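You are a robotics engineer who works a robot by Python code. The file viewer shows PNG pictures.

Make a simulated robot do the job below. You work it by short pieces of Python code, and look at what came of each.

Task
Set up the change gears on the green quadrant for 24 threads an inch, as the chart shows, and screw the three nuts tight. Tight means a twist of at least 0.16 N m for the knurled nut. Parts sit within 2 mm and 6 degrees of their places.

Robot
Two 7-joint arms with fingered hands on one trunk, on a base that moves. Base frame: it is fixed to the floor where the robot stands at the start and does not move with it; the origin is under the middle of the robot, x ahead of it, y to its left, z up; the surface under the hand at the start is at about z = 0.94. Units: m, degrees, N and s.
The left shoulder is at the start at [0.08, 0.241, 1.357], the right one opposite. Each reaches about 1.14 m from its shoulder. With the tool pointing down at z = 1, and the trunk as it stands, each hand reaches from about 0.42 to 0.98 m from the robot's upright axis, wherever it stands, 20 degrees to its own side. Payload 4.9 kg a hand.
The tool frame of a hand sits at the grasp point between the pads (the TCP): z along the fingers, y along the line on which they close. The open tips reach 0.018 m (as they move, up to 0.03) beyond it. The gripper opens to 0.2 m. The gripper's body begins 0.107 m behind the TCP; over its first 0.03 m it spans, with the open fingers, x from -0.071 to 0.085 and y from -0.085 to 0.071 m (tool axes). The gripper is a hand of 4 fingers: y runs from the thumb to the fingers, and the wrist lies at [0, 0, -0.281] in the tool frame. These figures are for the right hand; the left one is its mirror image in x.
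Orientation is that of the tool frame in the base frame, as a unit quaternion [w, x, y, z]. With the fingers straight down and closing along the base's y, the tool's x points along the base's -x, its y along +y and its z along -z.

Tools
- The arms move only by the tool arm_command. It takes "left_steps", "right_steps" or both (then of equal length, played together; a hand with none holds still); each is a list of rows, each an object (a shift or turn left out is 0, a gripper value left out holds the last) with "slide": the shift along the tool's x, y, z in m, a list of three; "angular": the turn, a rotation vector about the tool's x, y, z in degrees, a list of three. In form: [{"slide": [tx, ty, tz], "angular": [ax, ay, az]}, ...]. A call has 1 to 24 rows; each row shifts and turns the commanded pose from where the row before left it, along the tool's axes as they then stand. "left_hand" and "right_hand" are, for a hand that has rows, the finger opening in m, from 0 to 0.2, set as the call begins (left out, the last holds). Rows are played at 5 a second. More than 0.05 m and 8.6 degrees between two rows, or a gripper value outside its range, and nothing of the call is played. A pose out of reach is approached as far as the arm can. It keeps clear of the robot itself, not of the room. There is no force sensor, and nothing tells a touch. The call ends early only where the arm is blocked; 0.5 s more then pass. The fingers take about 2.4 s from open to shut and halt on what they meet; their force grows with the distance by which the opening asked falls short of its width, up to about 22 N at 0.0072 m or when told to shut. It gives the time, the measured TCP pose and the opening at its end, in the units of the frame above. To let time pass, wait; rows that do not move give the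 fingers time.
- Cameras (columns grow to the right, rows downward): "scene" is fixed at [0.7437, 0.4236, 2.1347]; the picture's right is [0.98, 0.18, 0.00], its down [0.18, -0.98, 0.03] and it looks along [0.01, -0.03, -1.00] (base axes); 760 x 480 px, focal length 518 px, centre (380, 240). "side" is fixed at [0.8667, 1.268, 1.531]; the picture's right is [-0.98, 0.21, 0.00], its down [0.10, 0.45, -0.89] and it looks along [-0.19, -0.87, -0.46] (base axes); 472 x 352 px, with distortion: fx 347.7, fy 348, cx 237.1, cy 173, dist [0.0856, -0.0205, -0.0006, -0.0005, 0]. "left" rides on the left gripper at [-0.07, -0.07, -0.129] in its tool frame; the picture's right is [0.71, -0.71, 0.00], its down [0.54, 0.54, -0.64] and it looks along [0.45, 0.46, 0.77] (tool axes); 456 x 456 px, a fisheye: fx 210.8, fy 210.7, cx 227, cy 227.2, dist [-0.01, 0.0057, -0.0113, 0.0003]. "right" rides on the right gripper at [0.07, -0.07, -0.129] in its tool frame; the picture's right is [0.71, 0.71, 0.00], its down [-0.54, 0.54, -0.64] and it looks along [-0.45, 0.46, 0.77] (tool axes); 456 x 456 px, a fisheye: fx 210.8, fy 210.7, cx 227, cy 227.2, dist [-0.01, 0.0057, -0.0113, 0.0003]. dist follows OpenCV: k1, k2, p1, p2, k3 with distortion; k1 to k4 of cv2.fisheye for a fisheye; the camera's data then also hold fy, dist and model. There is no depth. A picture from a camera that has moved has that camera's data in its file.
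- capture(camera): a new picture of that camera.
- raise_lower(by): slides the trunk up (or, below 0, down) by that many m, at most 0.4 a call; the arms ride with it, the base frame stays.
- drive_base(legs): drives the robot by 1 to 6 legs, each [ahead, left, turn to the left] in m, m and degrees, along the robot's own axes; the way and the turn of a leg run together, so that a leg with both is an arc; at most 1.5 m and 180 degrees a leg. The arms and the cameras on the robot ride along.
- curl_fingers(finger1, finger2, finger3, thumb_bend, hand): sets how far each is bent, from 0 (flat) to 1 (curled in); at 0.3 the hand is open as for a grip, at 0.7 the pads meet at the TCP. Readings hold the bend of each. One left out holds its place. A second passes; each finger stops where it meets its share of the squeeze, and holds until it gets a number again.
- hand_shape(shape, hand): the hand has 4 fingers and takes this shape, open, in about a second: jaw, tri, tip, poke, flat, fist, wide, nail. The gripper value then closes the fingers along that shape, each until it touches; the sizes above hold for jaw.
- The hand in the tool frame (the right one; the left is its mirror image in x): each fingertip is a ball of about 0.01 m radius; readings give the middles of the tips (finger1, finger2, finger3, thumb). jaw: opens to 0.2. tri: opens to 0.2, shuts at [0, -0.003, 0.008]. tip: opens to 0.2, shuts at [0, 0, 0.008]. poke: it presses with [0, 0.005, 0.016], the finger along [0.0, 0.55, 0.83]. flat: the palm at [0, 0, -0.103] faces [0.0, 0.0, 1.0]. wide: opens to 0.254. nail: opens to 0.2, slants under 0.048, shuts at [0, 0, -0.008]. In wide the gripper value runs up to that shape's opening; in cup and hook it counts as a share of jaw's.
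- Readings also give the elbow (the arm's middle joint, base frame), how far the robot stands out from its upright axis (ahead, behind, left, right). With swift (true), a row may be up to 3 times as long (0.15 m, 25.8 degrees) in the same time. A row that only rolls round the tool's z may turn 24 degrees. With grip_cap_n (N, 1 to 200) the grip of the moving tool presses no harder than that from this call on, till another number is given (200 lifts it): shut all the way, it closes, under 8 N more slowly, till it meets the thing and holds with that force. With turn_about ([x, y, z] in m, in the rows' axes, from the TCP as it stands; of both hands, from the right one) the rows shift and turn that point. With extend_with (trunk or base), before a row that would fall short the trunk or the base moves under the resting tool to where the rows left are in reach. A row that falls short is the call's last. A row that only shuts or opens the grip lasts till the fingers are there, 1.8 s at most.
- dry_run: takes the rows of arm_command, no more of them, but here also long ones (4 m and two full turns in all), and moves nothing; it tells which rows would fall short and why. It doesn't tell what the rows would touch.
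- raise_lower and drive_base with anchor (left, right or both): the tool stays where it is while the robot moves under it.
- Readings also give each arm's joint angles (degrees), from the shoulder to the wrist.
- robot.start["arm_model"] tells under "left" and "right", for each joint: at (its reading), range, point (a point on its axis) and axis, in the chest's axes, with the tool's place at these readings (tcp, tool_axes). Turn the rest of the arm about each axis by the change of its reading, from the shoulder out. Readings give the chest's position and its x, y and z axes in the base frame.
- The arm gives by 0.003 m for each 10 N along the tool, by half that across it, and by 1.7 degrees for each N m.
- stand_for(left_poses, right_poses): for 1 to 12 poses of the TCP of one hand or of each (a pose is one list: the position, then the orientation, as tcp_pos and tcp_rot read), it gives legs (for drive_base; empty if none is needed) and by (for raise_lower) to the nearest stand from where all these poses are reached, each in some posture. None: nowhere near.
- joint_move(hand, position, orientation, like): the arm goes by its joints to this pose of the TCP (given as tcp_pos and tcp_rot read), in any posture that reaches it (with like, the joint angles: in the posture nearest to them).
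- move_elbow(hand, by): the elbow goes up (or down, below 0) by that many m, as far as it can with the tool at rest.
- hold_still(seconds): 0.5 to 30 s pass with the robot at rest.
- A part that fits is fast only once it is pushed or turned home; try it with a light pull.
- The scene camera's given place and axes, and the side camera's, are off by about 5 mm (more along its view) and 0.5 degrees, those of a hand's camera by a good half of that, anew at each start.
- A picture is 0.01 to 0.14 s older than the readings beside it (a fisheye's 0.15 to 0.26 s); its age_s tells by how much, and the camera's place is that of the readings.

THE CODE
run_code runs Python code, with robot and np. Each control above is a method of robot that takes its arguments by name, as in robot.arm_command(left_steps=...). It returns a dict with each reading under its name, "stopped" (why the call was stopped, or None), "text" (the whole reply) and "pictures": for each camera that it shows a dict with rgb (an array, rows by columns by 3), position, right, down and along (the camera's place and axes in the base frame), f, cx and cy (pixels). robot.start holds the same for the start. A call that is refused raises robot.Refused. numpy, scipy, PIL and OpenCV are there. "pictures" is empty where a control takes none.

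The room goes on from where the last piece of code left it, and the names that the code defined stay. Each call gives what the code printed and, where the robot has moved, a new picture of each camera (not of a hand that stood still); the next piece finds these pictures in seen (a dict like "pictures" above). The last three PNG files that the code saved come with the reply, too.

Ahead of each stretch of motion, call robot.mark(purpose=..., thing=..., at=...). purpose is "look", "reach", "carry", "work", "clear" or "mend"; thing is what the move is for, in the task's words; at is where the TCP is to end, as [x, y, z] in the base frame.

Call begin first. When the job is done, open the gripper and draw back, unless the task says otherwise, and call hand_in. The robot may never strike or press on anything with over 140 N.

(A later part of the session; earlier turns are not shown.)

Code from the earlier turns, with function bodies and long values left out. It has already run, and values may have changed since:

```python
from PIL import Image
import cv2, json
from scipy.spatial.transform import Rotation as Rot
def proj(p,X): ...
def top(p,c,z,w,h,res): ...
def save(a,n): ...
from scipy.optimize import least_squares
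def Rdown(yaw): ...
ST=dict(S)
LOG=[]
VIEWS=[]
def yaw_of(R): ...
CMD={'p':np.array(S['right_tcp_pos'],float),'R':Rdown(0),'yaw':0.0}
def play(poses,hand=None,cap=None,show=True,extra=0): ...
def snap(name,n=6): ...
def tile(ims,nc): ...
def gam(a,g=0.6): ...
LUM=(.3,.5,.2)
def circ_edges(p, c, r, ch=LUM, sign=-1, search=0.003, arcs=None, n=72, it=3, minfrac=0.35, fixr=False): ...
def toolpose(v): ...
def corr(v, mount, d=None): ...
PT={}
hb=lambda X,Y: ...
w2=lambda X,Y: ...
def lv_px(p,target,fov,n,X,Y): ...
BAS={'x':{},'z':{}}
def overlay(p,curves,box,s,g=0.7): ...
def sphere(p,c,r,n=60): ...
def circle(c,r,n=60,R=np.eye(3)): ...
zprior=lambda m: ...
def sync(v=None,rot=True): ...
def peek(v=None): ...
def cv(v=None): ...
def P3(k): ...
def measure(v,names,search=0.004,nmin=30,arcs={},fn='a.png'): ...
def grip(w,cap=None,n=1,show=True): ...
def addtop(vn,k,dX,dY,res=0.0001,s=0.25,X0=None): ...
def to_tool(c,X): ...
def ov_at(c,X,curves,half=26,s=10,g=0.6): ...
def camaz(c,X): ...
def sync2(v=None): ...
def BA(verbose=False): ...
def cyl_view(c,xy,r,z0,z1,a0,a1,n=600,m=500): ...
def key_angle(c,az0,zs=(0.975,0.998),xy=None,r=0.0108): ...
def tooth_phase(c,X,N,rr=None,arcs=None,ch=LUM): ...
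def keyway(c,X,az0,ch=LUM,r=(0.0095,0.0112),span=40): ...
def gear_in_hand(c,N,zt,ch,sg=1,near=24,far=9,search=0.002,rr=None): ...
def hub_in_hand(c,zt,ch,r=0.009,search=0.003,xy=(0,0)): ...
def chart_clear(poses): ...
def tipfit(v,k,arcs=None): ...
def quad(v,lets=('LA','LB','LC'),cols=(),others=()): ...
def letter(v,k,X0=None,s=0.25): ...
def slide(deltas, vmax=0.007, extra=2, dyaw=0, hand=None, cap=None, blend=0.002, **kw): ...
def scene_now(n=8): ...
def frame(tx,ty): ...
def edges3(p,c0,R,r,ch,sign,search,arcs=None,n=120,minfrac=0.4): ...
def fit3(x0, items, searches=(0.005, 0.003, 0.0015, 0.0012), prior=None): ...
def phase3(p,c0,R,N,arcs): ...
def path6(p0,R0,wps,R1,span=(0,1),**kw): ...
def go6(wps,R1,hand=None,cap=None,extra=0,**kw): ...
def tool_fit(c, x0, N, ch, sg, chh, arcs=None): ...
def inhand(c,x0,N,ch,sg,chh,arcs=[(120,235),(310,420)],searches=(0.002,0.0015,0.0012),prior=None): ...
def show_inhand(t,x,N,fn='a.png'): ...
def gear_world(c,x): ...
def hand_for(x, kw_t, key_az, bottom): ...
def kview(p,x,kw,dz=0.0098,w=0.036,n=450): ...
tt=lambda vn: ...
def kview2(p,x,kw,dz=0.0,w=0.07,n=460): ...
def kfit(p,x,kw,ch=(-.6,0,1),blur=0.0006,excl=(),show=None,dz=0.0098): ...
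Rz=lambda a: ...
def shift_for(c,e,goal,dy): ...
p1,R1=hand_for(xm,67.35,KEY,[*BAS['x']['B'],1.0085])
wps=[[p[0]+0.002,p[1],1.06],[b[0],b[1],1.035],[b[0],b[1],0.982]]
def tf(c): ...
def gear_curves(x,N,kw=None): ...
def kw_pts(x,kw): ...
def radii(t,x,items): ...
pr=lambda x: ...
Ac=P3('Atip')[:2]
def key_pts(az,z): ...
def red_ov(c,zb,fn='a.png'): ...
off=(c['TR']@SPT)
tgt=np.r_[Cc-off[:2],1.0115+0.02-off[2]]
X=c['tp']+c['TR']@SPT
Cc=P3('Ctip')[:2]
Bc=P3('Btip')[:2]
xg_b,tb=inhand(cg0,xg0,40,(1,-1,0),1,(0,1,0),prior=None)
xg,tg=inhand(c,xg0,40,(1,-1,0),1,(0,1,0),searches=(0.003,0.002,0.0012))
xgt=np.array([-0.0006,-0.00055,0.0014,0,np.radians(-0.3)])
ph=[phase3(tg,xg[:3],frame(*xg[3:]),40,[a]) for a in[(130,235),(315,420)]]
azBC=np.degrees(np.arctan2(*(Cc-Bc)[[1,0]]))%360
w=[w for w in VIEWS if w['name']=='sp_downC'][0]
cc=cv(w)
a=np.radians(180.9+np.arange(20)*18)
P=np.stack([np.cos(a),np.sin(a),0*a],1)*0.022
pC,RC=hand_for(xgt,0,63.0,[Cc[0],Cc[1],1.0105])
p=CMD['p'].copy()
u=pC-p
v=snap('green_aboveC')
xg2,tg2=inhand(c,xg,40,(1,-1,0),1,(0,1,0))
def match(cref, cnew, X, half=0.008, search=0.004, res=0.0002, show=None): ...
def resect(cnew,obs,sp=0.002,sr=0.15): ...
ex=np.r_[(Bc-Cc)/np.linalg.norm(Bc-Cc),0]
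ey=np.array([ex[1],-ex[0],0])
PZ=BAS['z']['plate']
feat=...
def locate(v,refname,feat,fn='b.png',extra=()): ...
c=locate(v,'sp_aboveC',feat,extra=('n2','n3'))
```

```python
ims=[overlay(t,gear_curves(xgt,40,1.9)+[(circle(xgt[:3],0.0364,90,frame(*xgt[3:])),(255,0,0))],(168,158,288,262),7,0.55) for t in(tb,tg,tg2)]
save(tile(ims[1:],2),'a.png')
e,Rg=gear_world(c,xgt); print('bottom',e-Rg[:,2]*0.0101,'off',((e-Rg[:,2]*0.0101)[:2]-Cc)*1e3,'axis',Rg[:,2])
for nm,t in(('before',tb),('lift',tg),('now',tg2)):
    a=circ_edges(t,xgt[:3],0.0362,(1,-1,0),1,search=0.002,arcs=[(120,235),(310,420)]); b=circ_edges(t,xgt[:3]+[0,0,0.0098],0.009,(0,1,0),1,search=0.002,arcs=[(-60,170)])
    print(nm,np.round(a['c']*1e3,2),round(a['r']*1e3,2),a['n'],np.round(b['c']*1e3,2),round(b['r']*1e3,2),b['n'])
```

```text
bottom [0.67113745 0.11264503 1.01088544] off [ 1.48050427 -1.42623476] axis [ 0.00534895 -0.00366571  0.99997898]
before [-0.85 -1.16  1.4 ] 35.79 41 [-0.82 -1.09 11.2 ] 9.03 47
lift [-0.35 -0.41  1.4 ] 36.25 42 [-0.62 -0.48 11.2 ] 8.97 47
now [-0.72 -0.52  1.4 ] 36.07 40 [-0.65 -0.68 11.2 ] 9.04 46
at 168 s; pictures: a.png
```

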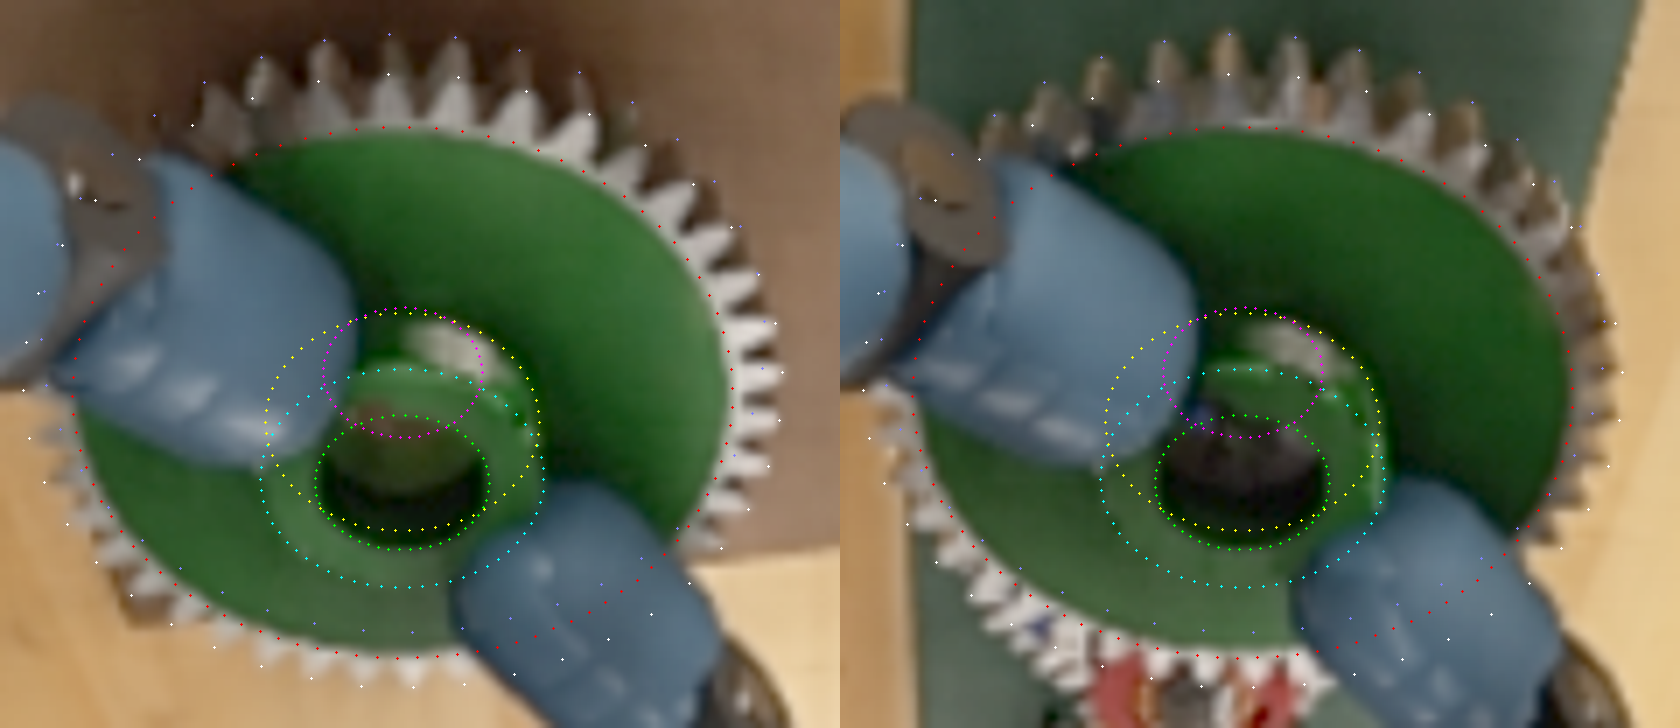

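```python
z0=c['tp'][2]
r=slide([[-0.0014,0.0011,-0.002],[-0.0014,0.0011,-0.0088]],vmax=0.003,extra=2,blend=0.001)
v=snap('green_onC'); measure(v,['n3','n2'],search=0.0025,nmin=25,fn=None); BA()
c=locate(v,'sp_onC',feat,fn=None,extra=('n2','n3')); t=tf(c)
e,Rg=gear_world(c,xgt); print('dz',(c['tp'][2]-z0)*1e3,'bottom',e-Rg[:,2]*0.0101,'off',((e-Rg[:,2]*0.0101)[:2]-Cc)*1e3,'axis',Rg[:,2],'yaw',yaw_of(c['TR']))
a=circ_edges(t,xgt[:3],0.0362,(1,-1,0),1,search=0.002,arcs=[(120,235),(310,420)]); b=circ_edges(t,xgt[:3]+[0,0,0.0098],0.009,(0,1,0),1,search=0.002,arcs=[(-60,170)])
print(np.round(a['c']*1e3,2),round(a['r']*1e3,2),a['n'],np.round(b['c']*1e3,2),round(b['r']*1e3,2),b['n'])
zb=(e-Rg[:,2]*0.0101)[2]
cur=[(circle(np.r_[Cc,1.0199],0.005,30),(0,255,255)),(circle(np.r_[Cc,zb+0.02],0.00915,50),(255,255,0)),(circle(np.r_[Cc,zb+0.01],0.0364,90),(255,0,0)),(circle(np.r_[Bc,1.0199],0.005,30),(0,255,255))]
save(overlay(c,cur,(168,158,288,288),7,0.55),'a.png')
```

```text
t 170.1 stop None tcp [0.6687 0.1138 1.0091] yaw 62.83 zaxis [-0.0072  0.0003] w 0.0252 q [61.2, 80.2, -95.4, 131.3, 79.3, -92.5, -72.1]
   tips [[0.116, -0.0004, 0.0063], [0.0001, 0.0225, -0.0087], [-0.1152, -0.0006, 0.0066], [0.0006, -0.0207, -0.0084]] elbow [0.5572, -0.2874, 1.284]
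   meas-cmd mm [ 0.66 -2.15 -1.3 ] rot [ 0.28  0.28 -0.17]
n3 d [-3.2 -2.6] r 14.5 33 0.27 True
n2 d [-2.  -3.2] r 14.6 41 0.3 True
mount mm [ 1.35  0.18 -0.1 ] deg [-0.13 -0.01 -0.4 ] sd [0.24 0.25 0.5 ] [0.05 0.05 0.06] rms 0.5
  lift_green [-0.74  0.37 -0.17] [ 0.01  0.   -0.01]
  green_aboveC [ 0.29 -0.74 -0.29] [-0.01  0.01 -0.04]
  green_onC [0.24 0.63 1.38] [ 0.02 -0.05  0.03]
big red_down LA [0.86 0.33]
[-0.32 -0.87] 0.95 | [ 0.22 -2.01] 0.86 | [-0.12 -0.99] 1.0 | [ 0.57 -1.05] 1.0 | [-0.33 -0.14] 1.0 | [ 0.01 -0.05] 1.0 | 
resect [ 0.68 -0.07  0.7 ] [0.   0.12 0.03] res [-1.2 -0.4 -0.   1.4 -0.1 -0.2  0.8 -0.2  0.3  0.1  0.1 -0.1  0.4  0.1
 -0.1  0.1]
dz -9.35194161712083 bottom [0.66975844 0.11413342 1.0015326 ] off [0.10148591 0.06215179] axis [ 0.00570705 -0.00480043  0.99997219] yaw 62.9296666680261
[-1.65 -1.46  1.4 ] 34.79 31 [-0.98 -1.34 11.2 ] 8.98 47
at 170 s; pictures: scene, right, side, a.png
```

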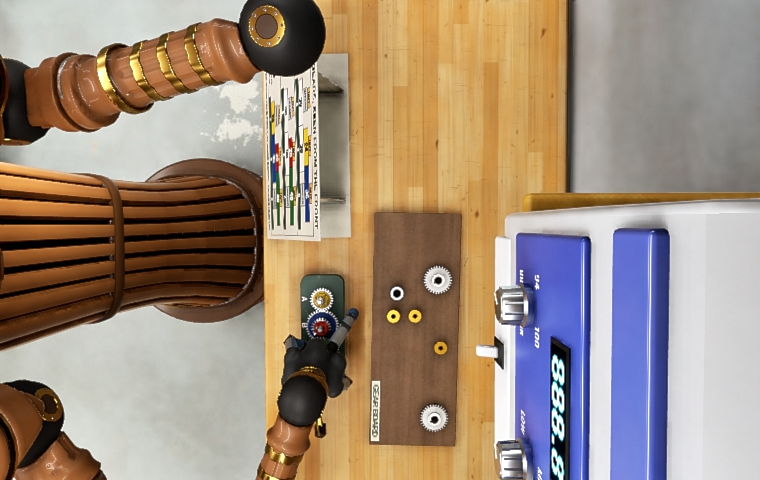

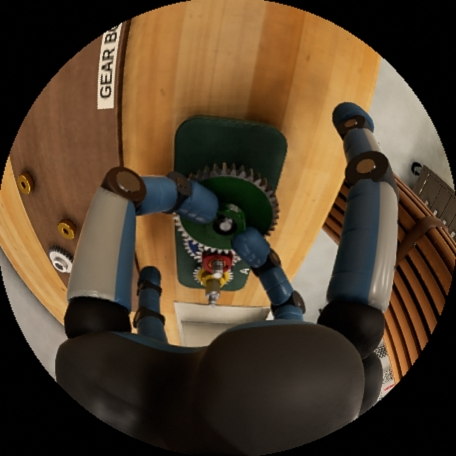

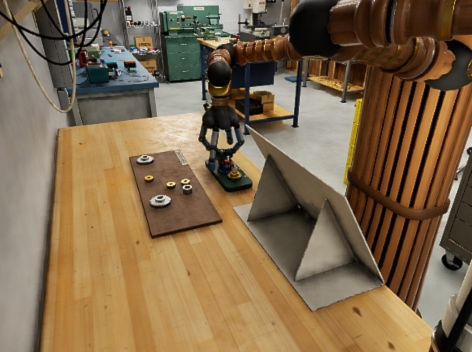

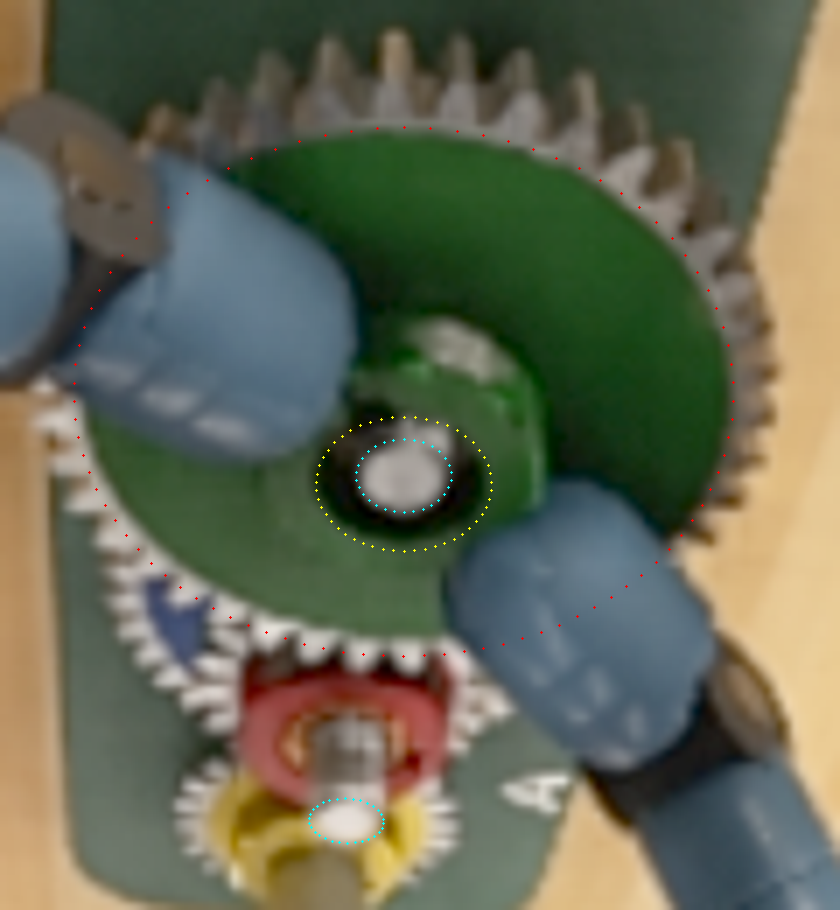

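```python
xg3,tg3=inhand(c,xg2,40,(1,-1,0),1,(0,1,0),searches=(0.004,0.003,0.002,0.0012))
print([phase3(tg3,xg3[:3],frame(*xg3[3:]),40,[a]) for a in[(130,235),(315,420)]])
e,Rg=gear_world(c,xg3); print('bottom',e-Rg[:,2]*0.0101,'off',((e-Rg[:,2]*0.0101)[:2]-Cc)*1e3,'top off',((e+Rg[:,2]*0.01)[:2]-Cc)*1e3,'axis',Rg[:,2])
ims=[overlay(t,gear_curves(x_,40,1.9)+[(circle(x_[:3],0.0364,90,frame(*x_[3:])),(255,0,0))],(168,158,288,262),7,0.55) for x_,t in((xg2,tg2),(xg3,tg3))]
save(tile(ims,2),'a.png')
print([ (l['time'],l['right_width'],l['right_fingertips'][1],l['right_fingertips'][3]) for l in LOG[-5:]])
```

```text
fit [-0.52 -0.53  0.09] tilt [-0.4   3.26] inl 158 / 175 rms 0.16
[(1.25, 7.2), (1.62, 29.5)]
bottom [0.66954197 0.11362846 1.00023922] off [-0.11498405 -0.44281112] top off [0.44462721 0.63633382] axis [0.02784136 0.0536888  0.99816951]
[(159.8, 0.0354, [0.0006, 0.0266, -0.0084], [0.0003, -0.0269, -0.0083]), (160.7, 0.0275, [0.0001, 0.0218, -0.0095], [0.0006, -0.0207, -0.0084]), (163.0, 0.0261, [0.0001, 0.0218, -0.0095], [0.0006, -0.0207, -0.0084]), (168.5, 0.0253, [-0.0007, 0.0224, -0.0096], [0.0006, -0.0207, -0.0084]), (170.1, 0.0252, [0.0001, 0.0225, -0.0087], [0.0006, -0.0207, -0.0084])]
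at 170 s; pictures: a.png
```

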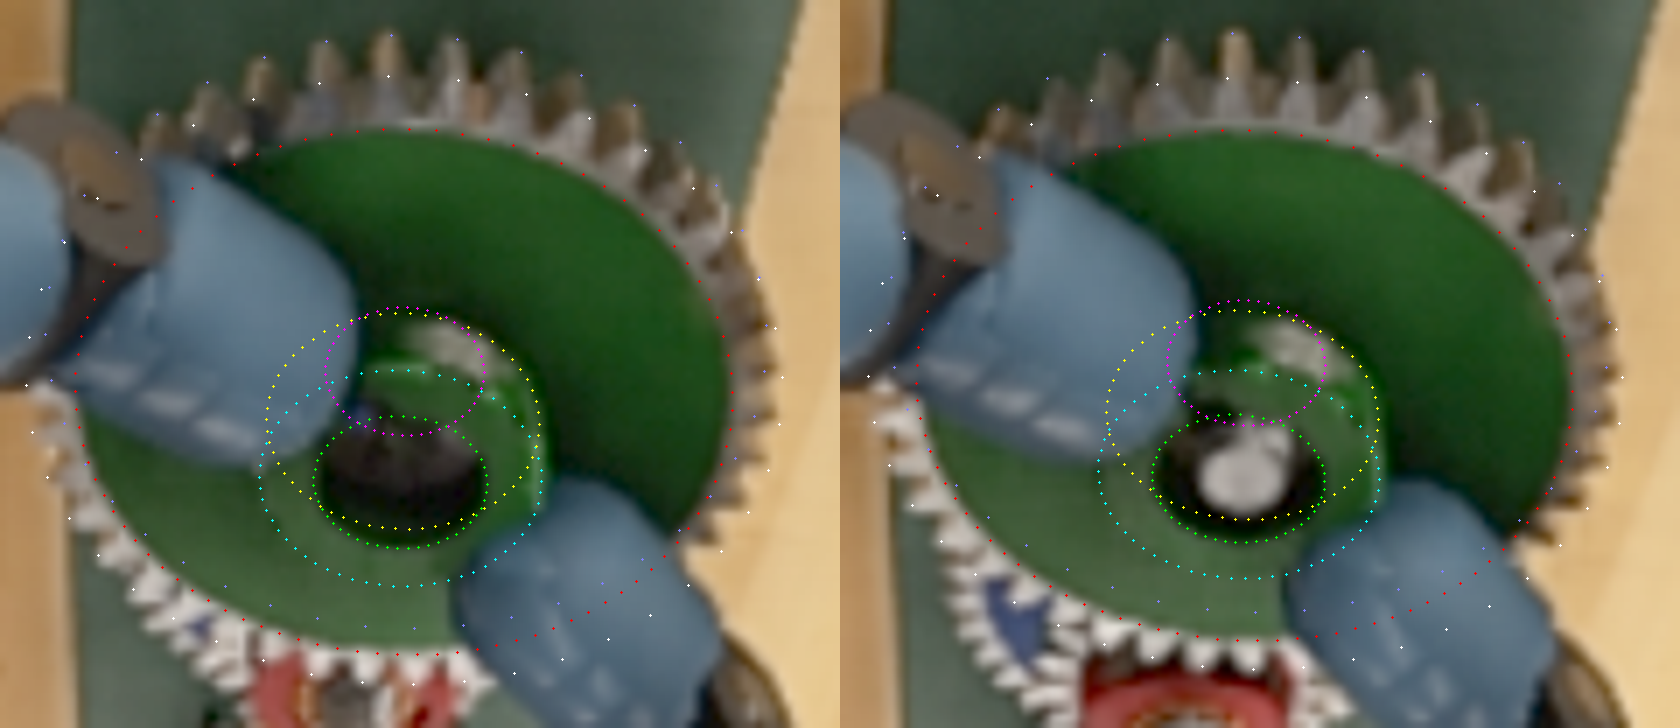

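```python
z0=c['tp'][2]
r=slide([[-0.0004,-0.0008,-0.0012],[-0.0004,-0.0008,-0.0085]],vmax=0.003,extra=2,blend=0.001,dyaw=0.4,yawspan=(0,0.5))
v=snap('green_mesh'); measure(v,['n3','n2'],search=0.003,nmin=25,fn=None); BA()
c=locate(v,'sp_onC',feat[:1]+feat[2:],fn=None,extra=('n2','n3'))
xg4,tg4=inhand(c,xg3,40,(1,-1,0),1,(0,1,0),searches=(0.004,0.003,0.002,0.0012))
print([phase3(tg4,xg4[:3],frame(*xg4[3:]),40,[a]) for a in[(130,235),(315,420)]])
e,Rg=gear_world(c,xg4); print('dz',(c['tp'][2]-z0)*1e3,'bottom',e-Rg[:,2]*0.0101,'off',((e-Rg[:,2]*0.0101)[:2]-Cc)*1e3,'top off',((e+Rg[:,2]*0.01)[:2]-Cc)*1e3,'axis',Rg[:,2],yaw_of(c['TR']))
save(overlay(c,[],(168,158,288,298),7,0.55),'a.png')
```

```text
t 171.8 stop None tcp [0.6686 0.1146 1.0022] yaw 63.44 zaxis [-0.0096 -0.0036] w 0.0248 q [61.1, 80.7, -96.1, 131.2, 79.3, -91.6, -72.6]
   tips [[0.116, -0.0004, 0.0063], [0.0003, 0.0214, -0.0091], [-0.1152, -0.0006, 0.0066], [-0.0005, -0.0218, -0.0078]] elbow [0.5609, -0.2865, 1.2812]
   meas-cmd mm [ 0.96 -0.55  0.3 ] rot [0.06 0.41 0.04]
n3 d [-2.1  0.3] r 14.6 46 0.3 True
n2 d [-1.5 -0.1] r 14.7 42 0.28 True
mount mm [ 1.36  0.18 -0.1 ] deg [-0.12 -0.01 -0.4 ] sd [0.24 0.25 0.5 ] [0.05 0.05 0.06] rms 0.5
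  green_aboveC [ 0.26 -0.71 -0.31] [-0.01  0.01 -0.04]
  green_onC [0.22 0.66 1.36] [ 0.02 -0.05  0.03]
  green_mesh [ 0.67 -0.49  0.38] [ 0.   -0.02 -0.04]
big red_down LA [0.86 0.33]
[-0.68  0.21] 0.93 | [-0.03  0.42] 1.0 | [-0.07  0.49] 1.0 | [-0.4   0.39] 0.99 | [-0.38  0.78] 1.0 | 
resect [ 0.61 -0.49  0.23] [-0.03  0.03  0.08] res [-2.4 -0.   0.3  0.   0.  -0.1  0.4  0.6  0.4 -0.9  0.3  0.5 -0.2  0.1]
fit [-0.34 -1.09 -2.97] tilt [-3.79  0.43] inl 118 / 136 rms 0.24
[(3.19, 10.5), (3.38, 19.6)]
dz -7.611502886170518 bottom [0.67038506 0.11344641 0.98955737] off [ 0.72811086 -0.62486356] top off [-0.13819332  0.08393125] axis [-0.04309971  0.03526342  0.99844825] 63.39641035194414
at 172 s; pictures: scene, right, side, a.png
```

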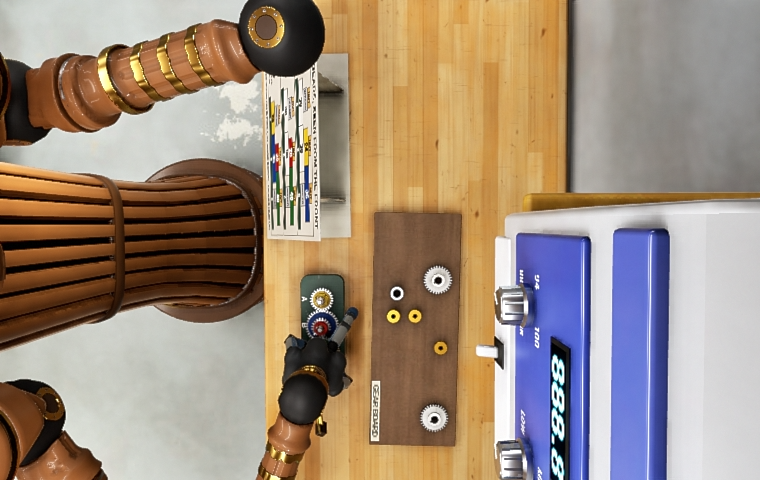

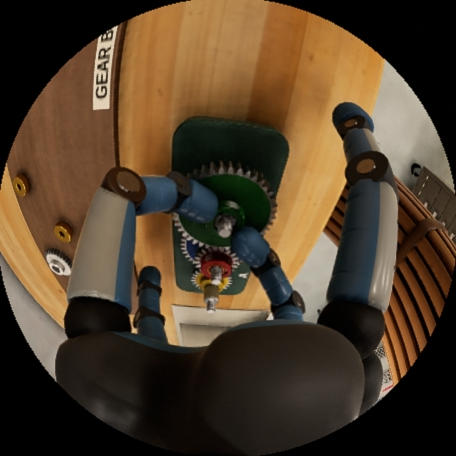

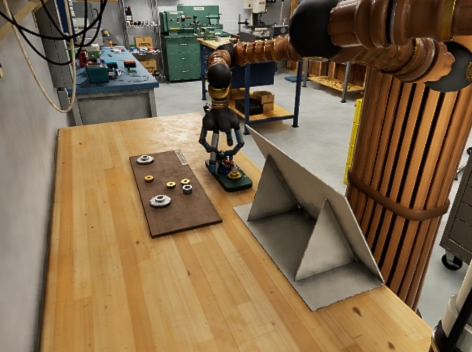

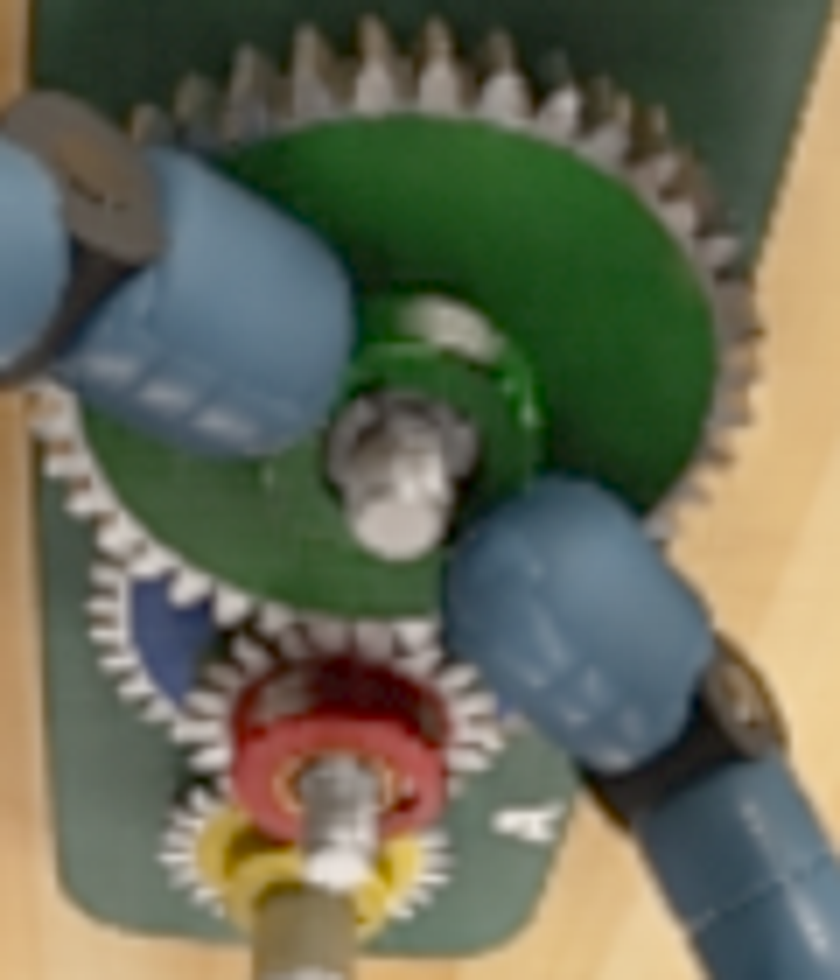

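```python
def disc_h(c,xy,r,ch,sg,arcs,z0,dzs=np.arange(-0.004,0.0061,0.002)):
    for dz in dzs:
        a=circ_edges(c,np.r_[xy,z0+dz],r,ch,sg,search=0.003,arcs=arcs)
        print(round(z0+dz,4),np.round((a['c'][:2]-xy)*1e3,2),round(a['r']*1e3,2),a['n'],round(a['rms'],2))
disc_h(c,Cc,0.0362,(1,-1,0),1,[(185,300),(15,120)],0.9965,np.arange(-0.001,0.0041,0.001))
cur=[(circle(np.r_[Cc,1.0199],0.005,30),(0,255,255)),(circle(np.r_[Cc,1.0063],0.00915,50),(255,255,0)),(circle(np.r_[Cc,1.0063],0.015,50),(255,255,0)),(circle(np.r_[Cc,0.9964],0.0364,90),(255,0,0)),(circle(np.r_[Bc,1.0199],0.005,30),(0,255,255)),(circle(np.r_[Bc,1.0063],0.015,50),(255,255,0))]
save(overlay(c,cur,(168,158,288,298),7,0.55),'a.png')
```

```text
0.9955 [-0.91  2.46] 36.89 31 0.22
0.9965 [-0.67  1.74] 36.63 31 0.22
0.9975 [-0.42  1.03] 36.36 31 0.22
0.9985 [-0.18  0.31] 36.08 31 0.22
0.9995 [ 0.08 -0.4 ] 35.82 31 0.22
1.0005 [ 0.32 -1.12] 35.55 31 0.21
at 172 s; pictures: a.png
```

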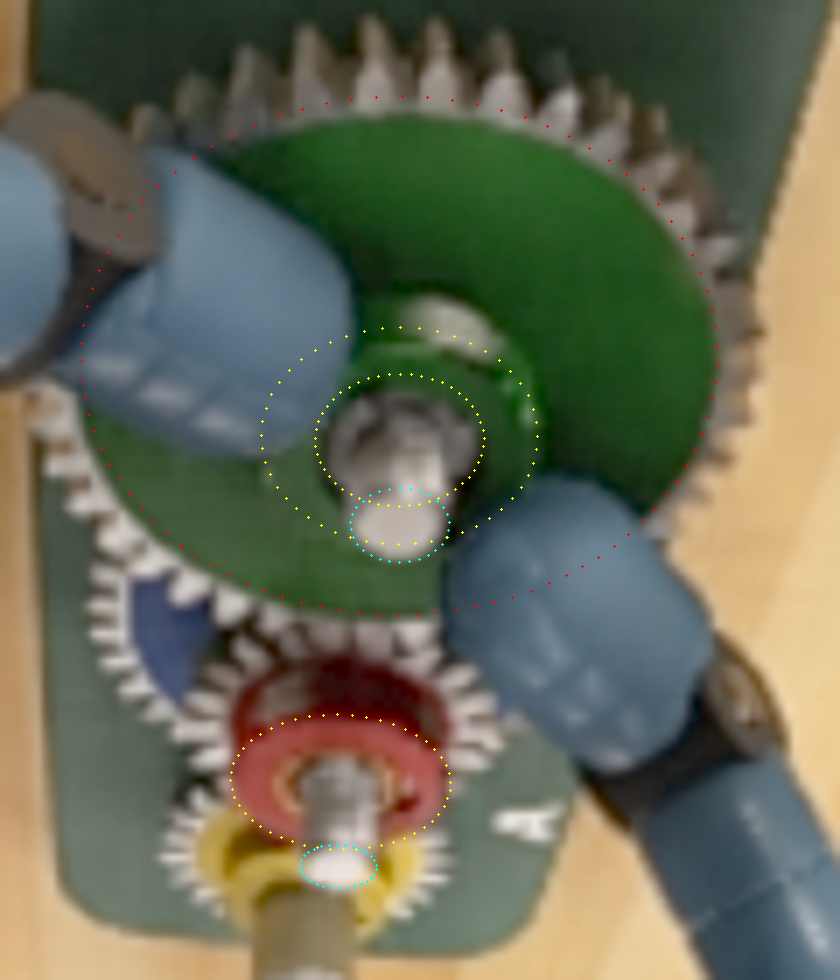

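```python
r=slide([-0.0002,0.0001,-0.0042],vmax=0.003,extra=2,nmin=2)
v=snap('green_down'); measure(v,['n3','n2'],search=0.003,nmin=25,fn=None); BA()
c=locate(v,'green_mesh',feat[:1]+feat[2:],fn=None,extra=('n2','n3')); print(c['tp'])
disc_h(c,Cc,0.0362,(1,-1,0),1,[(185,300),(15,120)],0.9965,np.arange(-0.002,0.0021,0.001))
save(overlay(c,cur,(168,158,288,298),7,0.55),'a.png')
```

```text
t 172.8 stop None tcp [0.6698 0.1132 0.9999] yaw 63.34 zaxis [-0.0072  0.0003] w 0.025 q [61.2, 80.5, -96.4, 131.1, 78.9, -91.5, -72.6]
   tips [[0.116, -0.0004, 0.0063], [0.0009, 0.0211, -0.0099], [-0.1152, -0.0006, 0.0066], [-0.0005, -0.0218, -0.0078]] elbow [0.5602, -0.2876, 1.2793]
   meas-cmd mm [ 2.36 -2.05  2.2 ] rot [ 0.28  0.28 -0.06]
n3 d [-0.5  0. ] r 14.9 42 0.27 True
n2 d [-0.7 -0.8] r 14.5 34 0.28 True
mount mm [ 1.37  0.18 -0.1 ] deg [-0.12 -0.02 -0.4 ] sd [0.24 0.25 0.5 ] [0.05 0.04 0.06] rms 0.5
  green_onC [0.21 0.67 1.34] [ 0.02 -0.05  0.03]
  green_mesh [ 0.66 -0.48  0.37] [ 0.   -0.02 -0.04]
  green_down [ 0.13 -0.03  0.24] [ 0.01 -0.01 -0.01]
big red_down LA [0.86 0.33]
[ 0.03 -0.88] 0.93 | [-0.03 -0.74] 1.0 | [-0.03 -1.05] 1.0 | [ 0.06 -0.78] 1.0 | [ 0.26 -0.5 ] 1.0 | 
resect [-0.01  0.59  0.3 ] [-0.03  0.04 -0.05] res [-0.  -0.1  0.2 -0.1 -0.4  0.1 -0.2  1.3  0.5 -0.5 -0.2 -0.1 -0.  -0.8]
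[0.66871168 0.11510268 1.0005977 ]
0.9945 [-0.64  2.09] 36.91 40 0.29
0.9955 [-0.41  1.38] 36.64 38 0.25
0.9965 [-0.17  0.67] 36.36 39 0.27
0.9975 [ 0.07 -0.03] 36.1 40 0.28
0.9985 [ 0.31 -0.76] 35.81 40 0.28
at 173 s; pictures: scene, side, a.png
```

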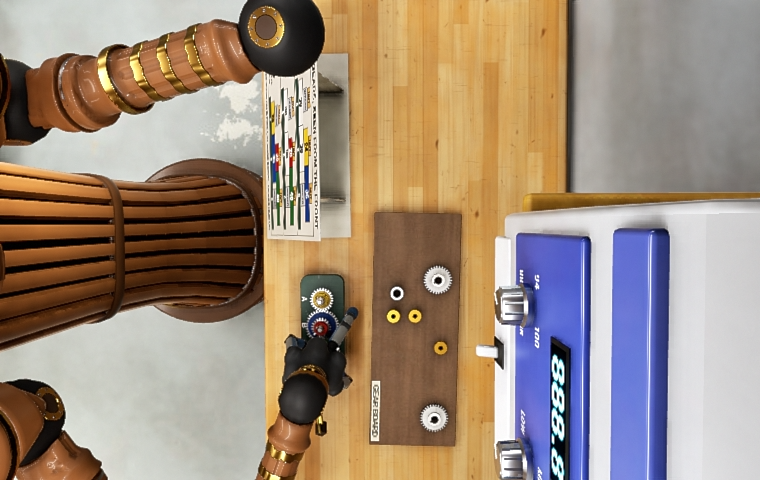

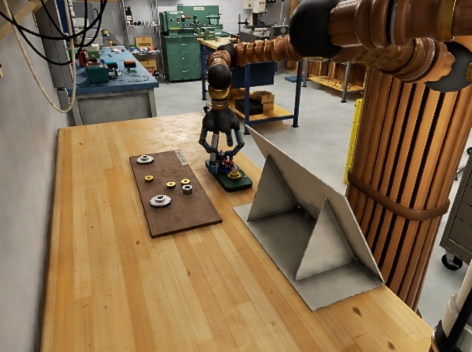

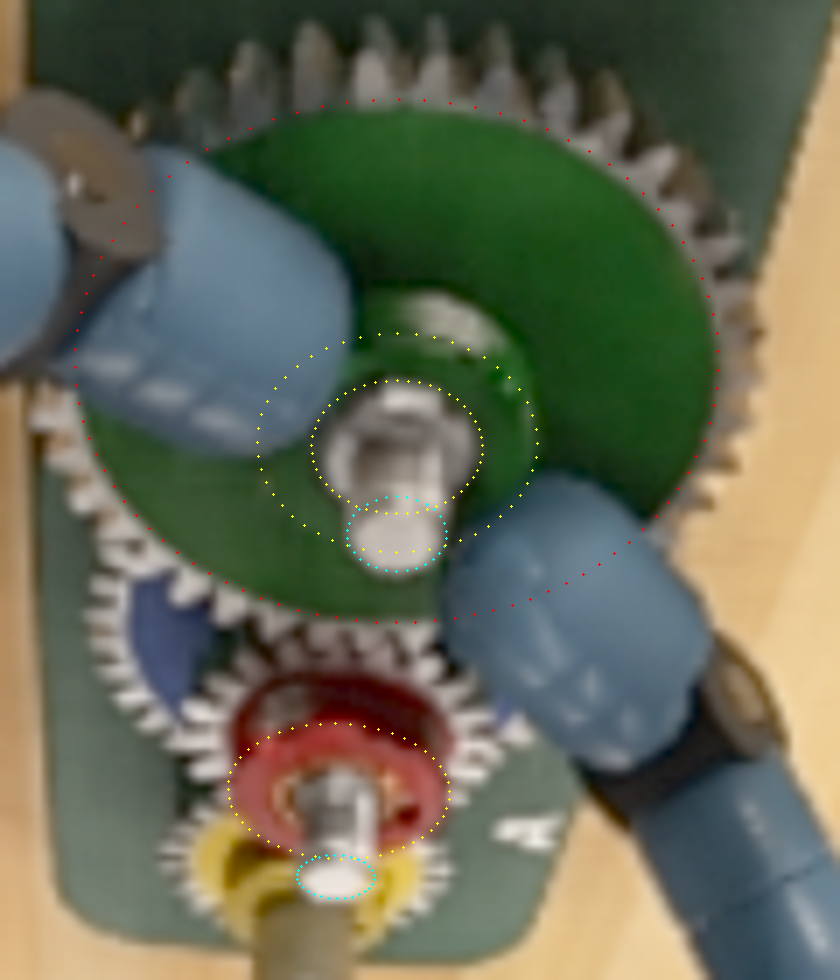

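```python
CMD['p']=c['tp']-np.array([0,0,0.002]); CMD['R']=Rot.from_rotvec(np.radians([0.15,0.25,0.0])).as_matrix()@CMD['R']; CMD['yaw']=yaw_of(CMD['R'])
p=CMD['p'].copy(); R0=CMD['R'].copy(); S1=P3('sp1'); print(S1)
robot.mark(purpose='clear',thing='green gear on stud C',at=[p[0],p[1],1.04])
r=play([(p+np.array([0,0,0.0005]),R0),(p+np.array([0,0,0.0015]),R0),(p+np.array([0,0,0.006]),R0),(p+np.array([0,0,0.016]),R0)],hand=0.038,show=False)
robot.mark(purpose='reach',thing='spacer for stud A',at=[S1[0],S1[1],0.9605])
r=go6([[p[0],p[1],1.052],[S1[0],S1[1],1.045],[S1[0],S1[1],0.982]],Rdown(62),extra=2,vmax=0.036,amax=8,blend=0.025)
v=snap('over_sp1'); measure(v,['sp1','n1','n2','n3','w1'],fn='a.png'); BA(); c=cv(v)
print(c['tp'],yaw_of(c['TR']),c['TR'][:,2],'sp1 in tool',to_tool(c,P3('sp1'))*1e3, (P3('sp1')-c['tp'])*1e3, ST['right_width'])
```

```text
[0.81149495 0.27592964 0.9730645 ]
t 178.1 stop None tcp [0.8116 0.2763 0.9819] yaw 62.10 zaxis [ 0.001  -0.0017] w 0.0385 q [34.9, 79.5, -92.6, 100.3, 78.8, -89.2, -76.1]
   tips [[0.1466, -0.0002, -0.0138], [0.0008, 0.0287, -0.0083], [-0.1444, 0.0008, -0.0115], [-0.0004, -0.0287, -0.0081]] elbow [0.6659, -0.1182, 1.2794]
   meas-cmd mm [ 0.11  0.37 -0.1 ] rot [-0.1  -0.06  0.1 ]
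sp1 d [-0.2 -0.9] r 14.5 61 0.23 True
n1 d [-0.3 -1.3] r 14.7 60 0.26 True
n2 d [-0.2 -1.1] r 14.8 60 0.2 True
n3 d [-0.3 -0.7] r 14.9 49 0.18 True
w1 d [-0.9 -0.5] r 8.6 24 0.24 False
mount mm [ 1.33  0.24 -0.1 ] deg [-0.11 -0.01 -0.39] sd [0.24 0.25 0.5 ] [0.04 0.04 0.06] rms 0.5
  green_mesh [ 0.67 -0.48  0.35] [ 0.   -0.02 -0.04]
  green_down [ 0.13 -0.02  0.22] [ 0.01 -0.01 -0.01]
  over_sp1 [ 0.23  1.1  -0.16] [-0.01 -0.01 -0.02]
big red_down LA [0.86 0.33]
[0.81179192 0.27657611 0.98157823] 62.139496395779034 [ 1.08961844e-03 -6.24957382e-04 -9.99999211e-01] sp1 in tool [ 0.72221203 -0.02869364  8.49638834] [-0.30287898 -0.65721797 -8.49631433] 0.0385
at 178 s; pictures: scene, right, side, a.png
```

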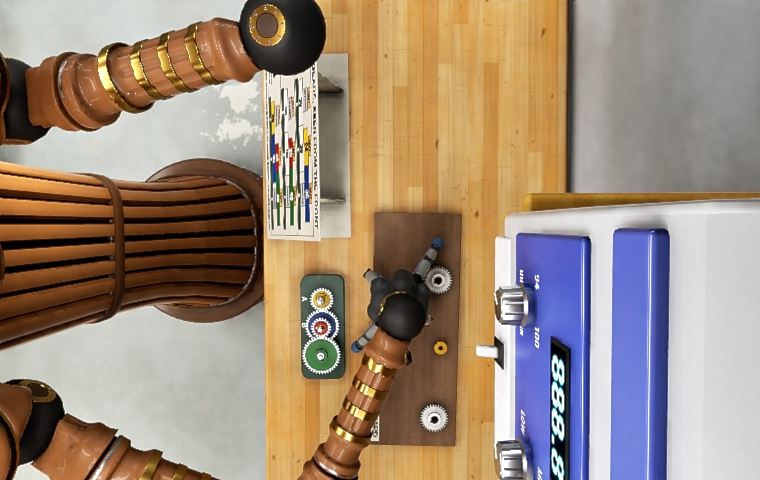

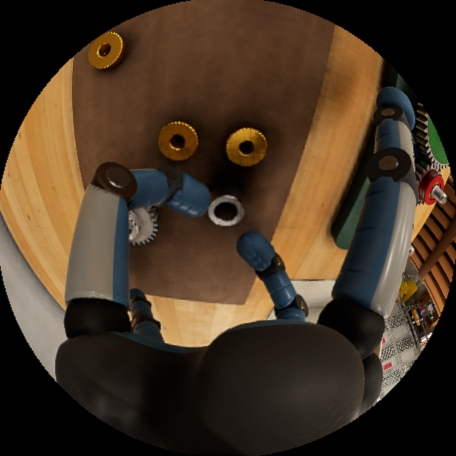

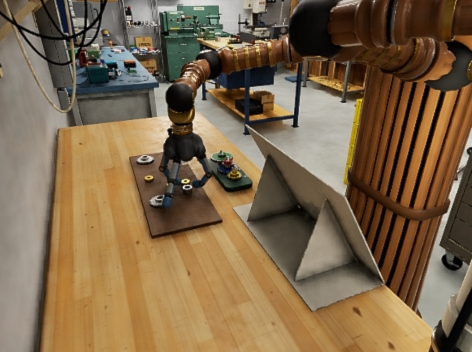

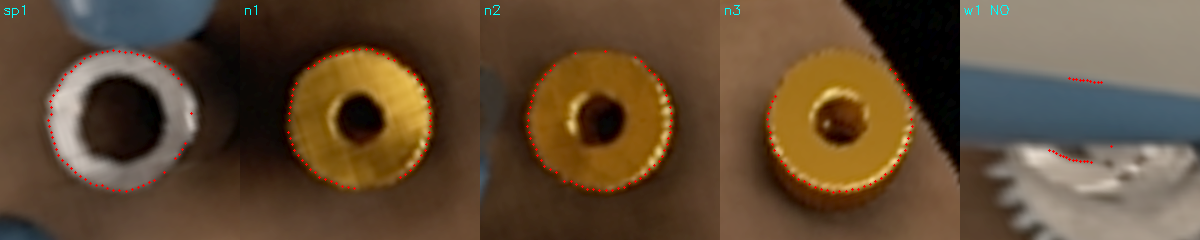

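```python
r=slide([0.0,-0.0002,-0.0210],vmax=0.009,extra=1)
r=grip(0.0,15,n=1)
v=snap('grip_sp1'); measure(v,['n1','n2','n3'],fn=None); BA(); c=cv(v)
res=circ_edges(c,P3('sp1'),0.0146,LUM,-1,search=0.003); print((res['c']-P3('sp1'))*1e3,res['r'],res['n'])
SPT=to_tool(c,res['c']); print(c['tp'],'sp1 in tool',SPT*1e3, ST['right_width'])
assert 0.024<ST['right_width']<0.029 and np.abs(SPT[:2]).max()<0.0022
CMD['p']=c['tp'].copy(); p=CMD['p'].copy(); R0=CMD['R'].copy()
Ac=P3('Atip')[:2]; R1=Rz(-6)@R0; off=Rz(-6)@(c['TR']@SPT)
tgt=np.r_[Ac-off[:2],1.0105+0.02-off[2]]; print(tgt)
wps=[[p[0],p[1],1.035],[tgt[0]+0.06,tgt[1]+0.01,1.048],[tgt[0],tgt[1],1.048],tgt]
print(chart_clear([(q,yaw_of(R_)) for q,R_ in path6(p,R0,wps,R1)]+[(tgt-[0,0,0.025],56)]))
robot.mark(purpose='carry',thing='spacer onto stud A',at=[tgt[0],tgt[1],0.9935])
r=play([(p+np.array([0,0,dz]),R0) for dz in (0.0,0.003,0.010)],show=False)
r=go6(wps,R1,extra=2,vmax=0.028,blend=0.025,span=(0.2,0.8))
v=snap('sp_aboveA'); c=cv(v)
X=c['tp']+c['TR']@SPT
cur=[(circle(X,0.015),(255,0,0)),(circle(X-[0,0,0.02],0.015),(0,255,0)),(circle(np.r_[Cc,1.0199],0.005),(0,255,255)),(circle(np.r_[Bc,1.0199],0.005),(0,255,255)),(circle(np.r_[Ac,1.0199],0.005),(0,255,255)),(circle(np.r_[Bc,1.0065],0.015),(0,255,255)),(circle(np.r_[Cc,0.9965],0.0364),(0,255,255))]
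save(overlay(c,cur,(130,20,330,290),4,0.6),'a.png')
```

```text
t 179.2 stop None tcp [0.8107 0.2746 0.9616] yaw 62.10 zaxis [ 0.001  -0.0017] w 0.0385 q [35.0, 78.7, -94.4, 99.8, 77.7, -87.5, -76.2]
   tips [[0.1466, -0.0002, -0.0138], [0.0008, 0.0287, -0.0083], [-0.1444, 0.0008, -0.0115], [-0.0004, -0.0287, -0.0081]] elbow [0.6655, -0.119, 1.2729]
   meas-cmd mm [-0.79 -1.13  0.6 ] rot [-0.1  -0.06  0.1 ]
t 180.5 stop None tcp [0.8109 0.2749 0.9603] yaw 62.10 zaxis [ 0.001  -0.0017] w 0.0275 q [35.0, 78.6, -94.5, 99.8, 77.7, -87.4, -76.2]
   tips [[0.1357, -0.0001, -0.005], [0.0005, 0.0221, -0.0091], [-0.1314, -0.0006, -0.0015], [0.0002, -0.0221, -0.0092]] elbow [0.6655, -0.119, 1.2729]
n1 d [-0.4  0.2] r 14.9 66 0.17 True
n2 d [-0.3  0. ] r 14.8 45 0.16 True
n3 d [-0.   0.1] r 14.8 34 0.13 True
mount mm [ 1.33  0.23 -0.1 ] deg [-0.12 -0.01 -0.39] sd [0.23 0.24 0.5 ] [0.04 0.04 0.06] rms 0.5
  green_down [ 0.13 -0.02  0.22] [ 0.01 -0.01 -0.01]
  over_sp1 [ 0.2   1.1  -0.15] [-0.01 -0.01 -0.02]
  grip_sp1 [ 0.28 -0.06 -0.21] [ 0.01  0.   -0.  ]
big red_down LA [0.86 0.33]
[-0.92397714  2.04929464  0.        ] 0.0146525271030504 59
[0.80979899 0.27475608 0.96069113] sp1 in tool [ -3.21107593   0.83586356 -12.39427793] 0.0275
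Traceback (most recent call last):
  File "code110", line 7, in <module>
    assert 0.024<ST['right_width']<0.029 and np.abs(SPT[:2]).max()<0.0022
           ^^^^^^^^^^^^^^^^^^^^^^^^^^^^^^^^^^^^^^^^^^^^^^^^^^^^^^^^^^^^^^
AssertionError
at 181 s; pictures: scene, right, side
```

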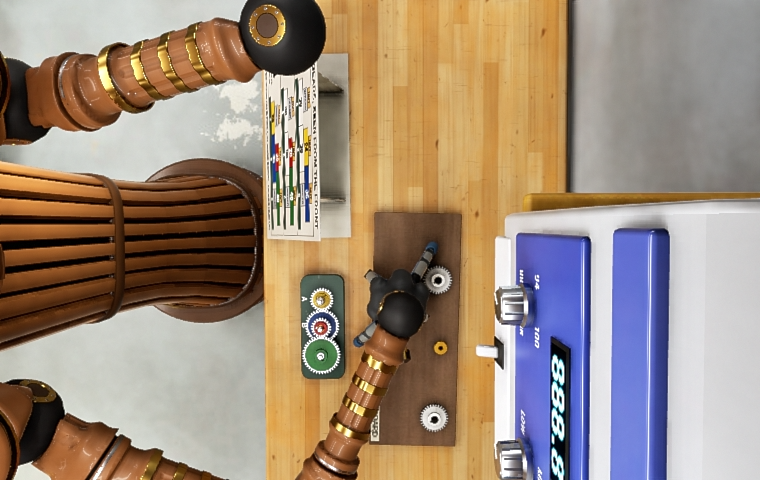

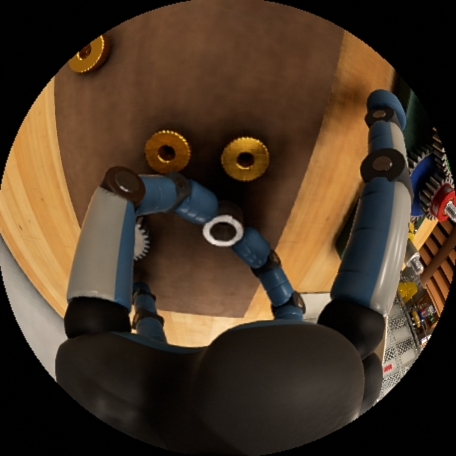

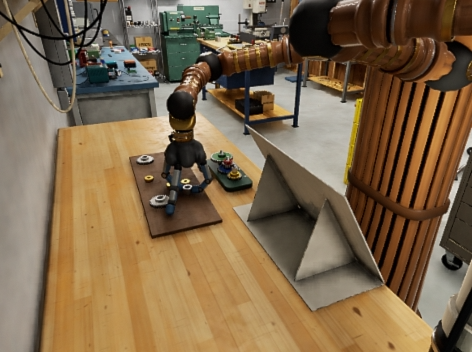

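```python
X=res['c']
a1=ov_at(c,X,[(circle(X,0.015),(255,0,0)),(circle(X,0.0093),(255,0,0)),(circle(X-[0,0,0.02],0.015),(0,255,0)),(circle(X-[0,0,0.02],0.0093),(0,255,0))],36,10,0.45)
v2=snap('grip_sp1b'); c2=dict(c); c2['rgb']=v2['rgb']
a2=ov_at(c2,X,[(circle(X,0.015),(255,0,0)),(circle(X,0.0093),(255,0,0)),(circle(X-[0,0,0.02],0.015),(0,255,0))],36,10,0.45)
VIEWS.pop()
save(tile([a1,a2],2),'a.png')
```

```text
at 181 s; pictures: a.png
```

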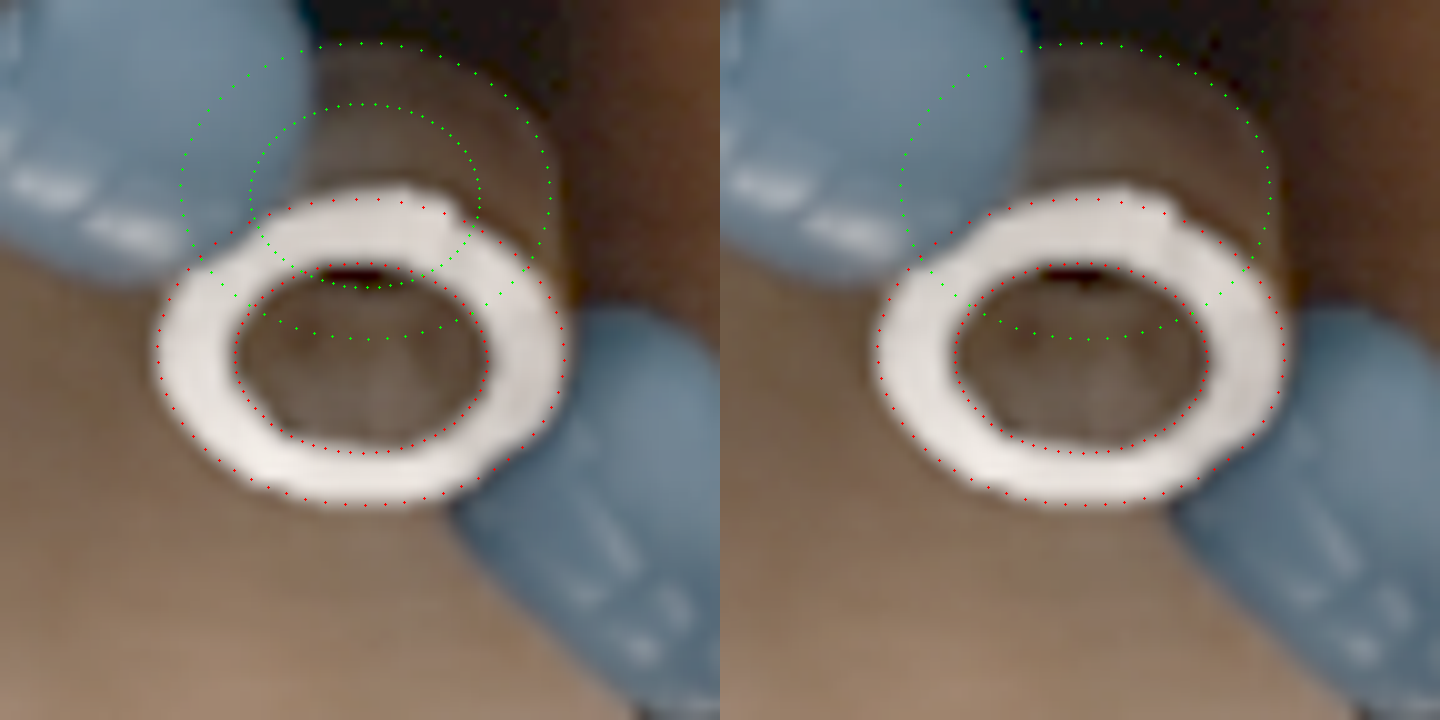

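```python
robot.mark(purpose='mend',thing='spacer for stud A: centre the pinch',at=[0.811,0.2783,0.9606])
Xs=res['c'].copy()
p=CMD['p'].copy(); R0=CMD['R'].copy()
r=play([(p,R0),(p+np.array([0.0005,0.0014,0]),R0),(p+np.array([0.0014,0.0038,0]),R0),(p+np.array([0.0014,0.0038,0]),R0)],hand=0.035,show=False)
r=grip(0.0,15,n=1)
v=snap('grip_sp1c'); measure(v,['n1','n2','n3'],fn=None); BA(); c=cv(v)
res=circ_edges(c,Xs,0.0146,LUM,-1,search=0.003); print((res['c']-Xs)*1e3,res['r'],res['n'])
SPT=to_tool(c,res['c']); print(c['tp'],'sp1 in tool',SPT*1e3, ST['right_width'])
X=res['c']; save(ov_at(c,X,[(circle(X,0.015),(255,0,0)),(circle(X-[0,0,0.02],0.015),(0,255,0))],36,8,0.45),'a.png')
```

```text
t 183.7 stop None tcp [0.8138 0.2781 0.9588] yaw 62.10 zaxis [ 0.001  -0.0017] w 0.0265 q [34.5, 78.6, -94.3, 99.1, 77.7, -87.4, -76.4]
   tips [[0.1292, -0.0002, -0.0024], [0.0002, 0.0214, -0.0091], [-0.1296, -0.0002, -0.0012], [0.0001, -0.0208, -0.009]] elbow [0.6685, -0.115, 1.2689]
n1 d [ 0.4 -0. ] r 14.8 71 0.21 True
n2 d [ 0.1 -0.3] r 14.7 57 0.21 True
n3 d [0.2 0.2] r 14.8 35 0.13 True
mount mm [ 1.34  0.23 -0.1 ] deg [-0.12 -0.02 -0.39] sd [0.23 0.24 0.5 ] [0.04 0.04 0.06] rms 0.5
  over_sp1 [ 0.21  1.1  -0.17] [-0.02 -0.01 -0.02]
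  grip_sp1 [ 0.29 -0.05 -0.22] [ 0.01  0.   -0.  ]
  grip_sp1c [-0.2  -0.03  0.46] [ 0.01  0.   -0.01]
big red_down LA [0.86 0.32]
[-0.3157973 -1.3080639  0.       ] 0.014848083698148256 53
[0.8121729  0.27838019 0.96034811] sp1 in tool [  2.42492215   0.9063788  -12.74259489] 0.0265
at 184 s; pictures: scene, right, side, a.png
```

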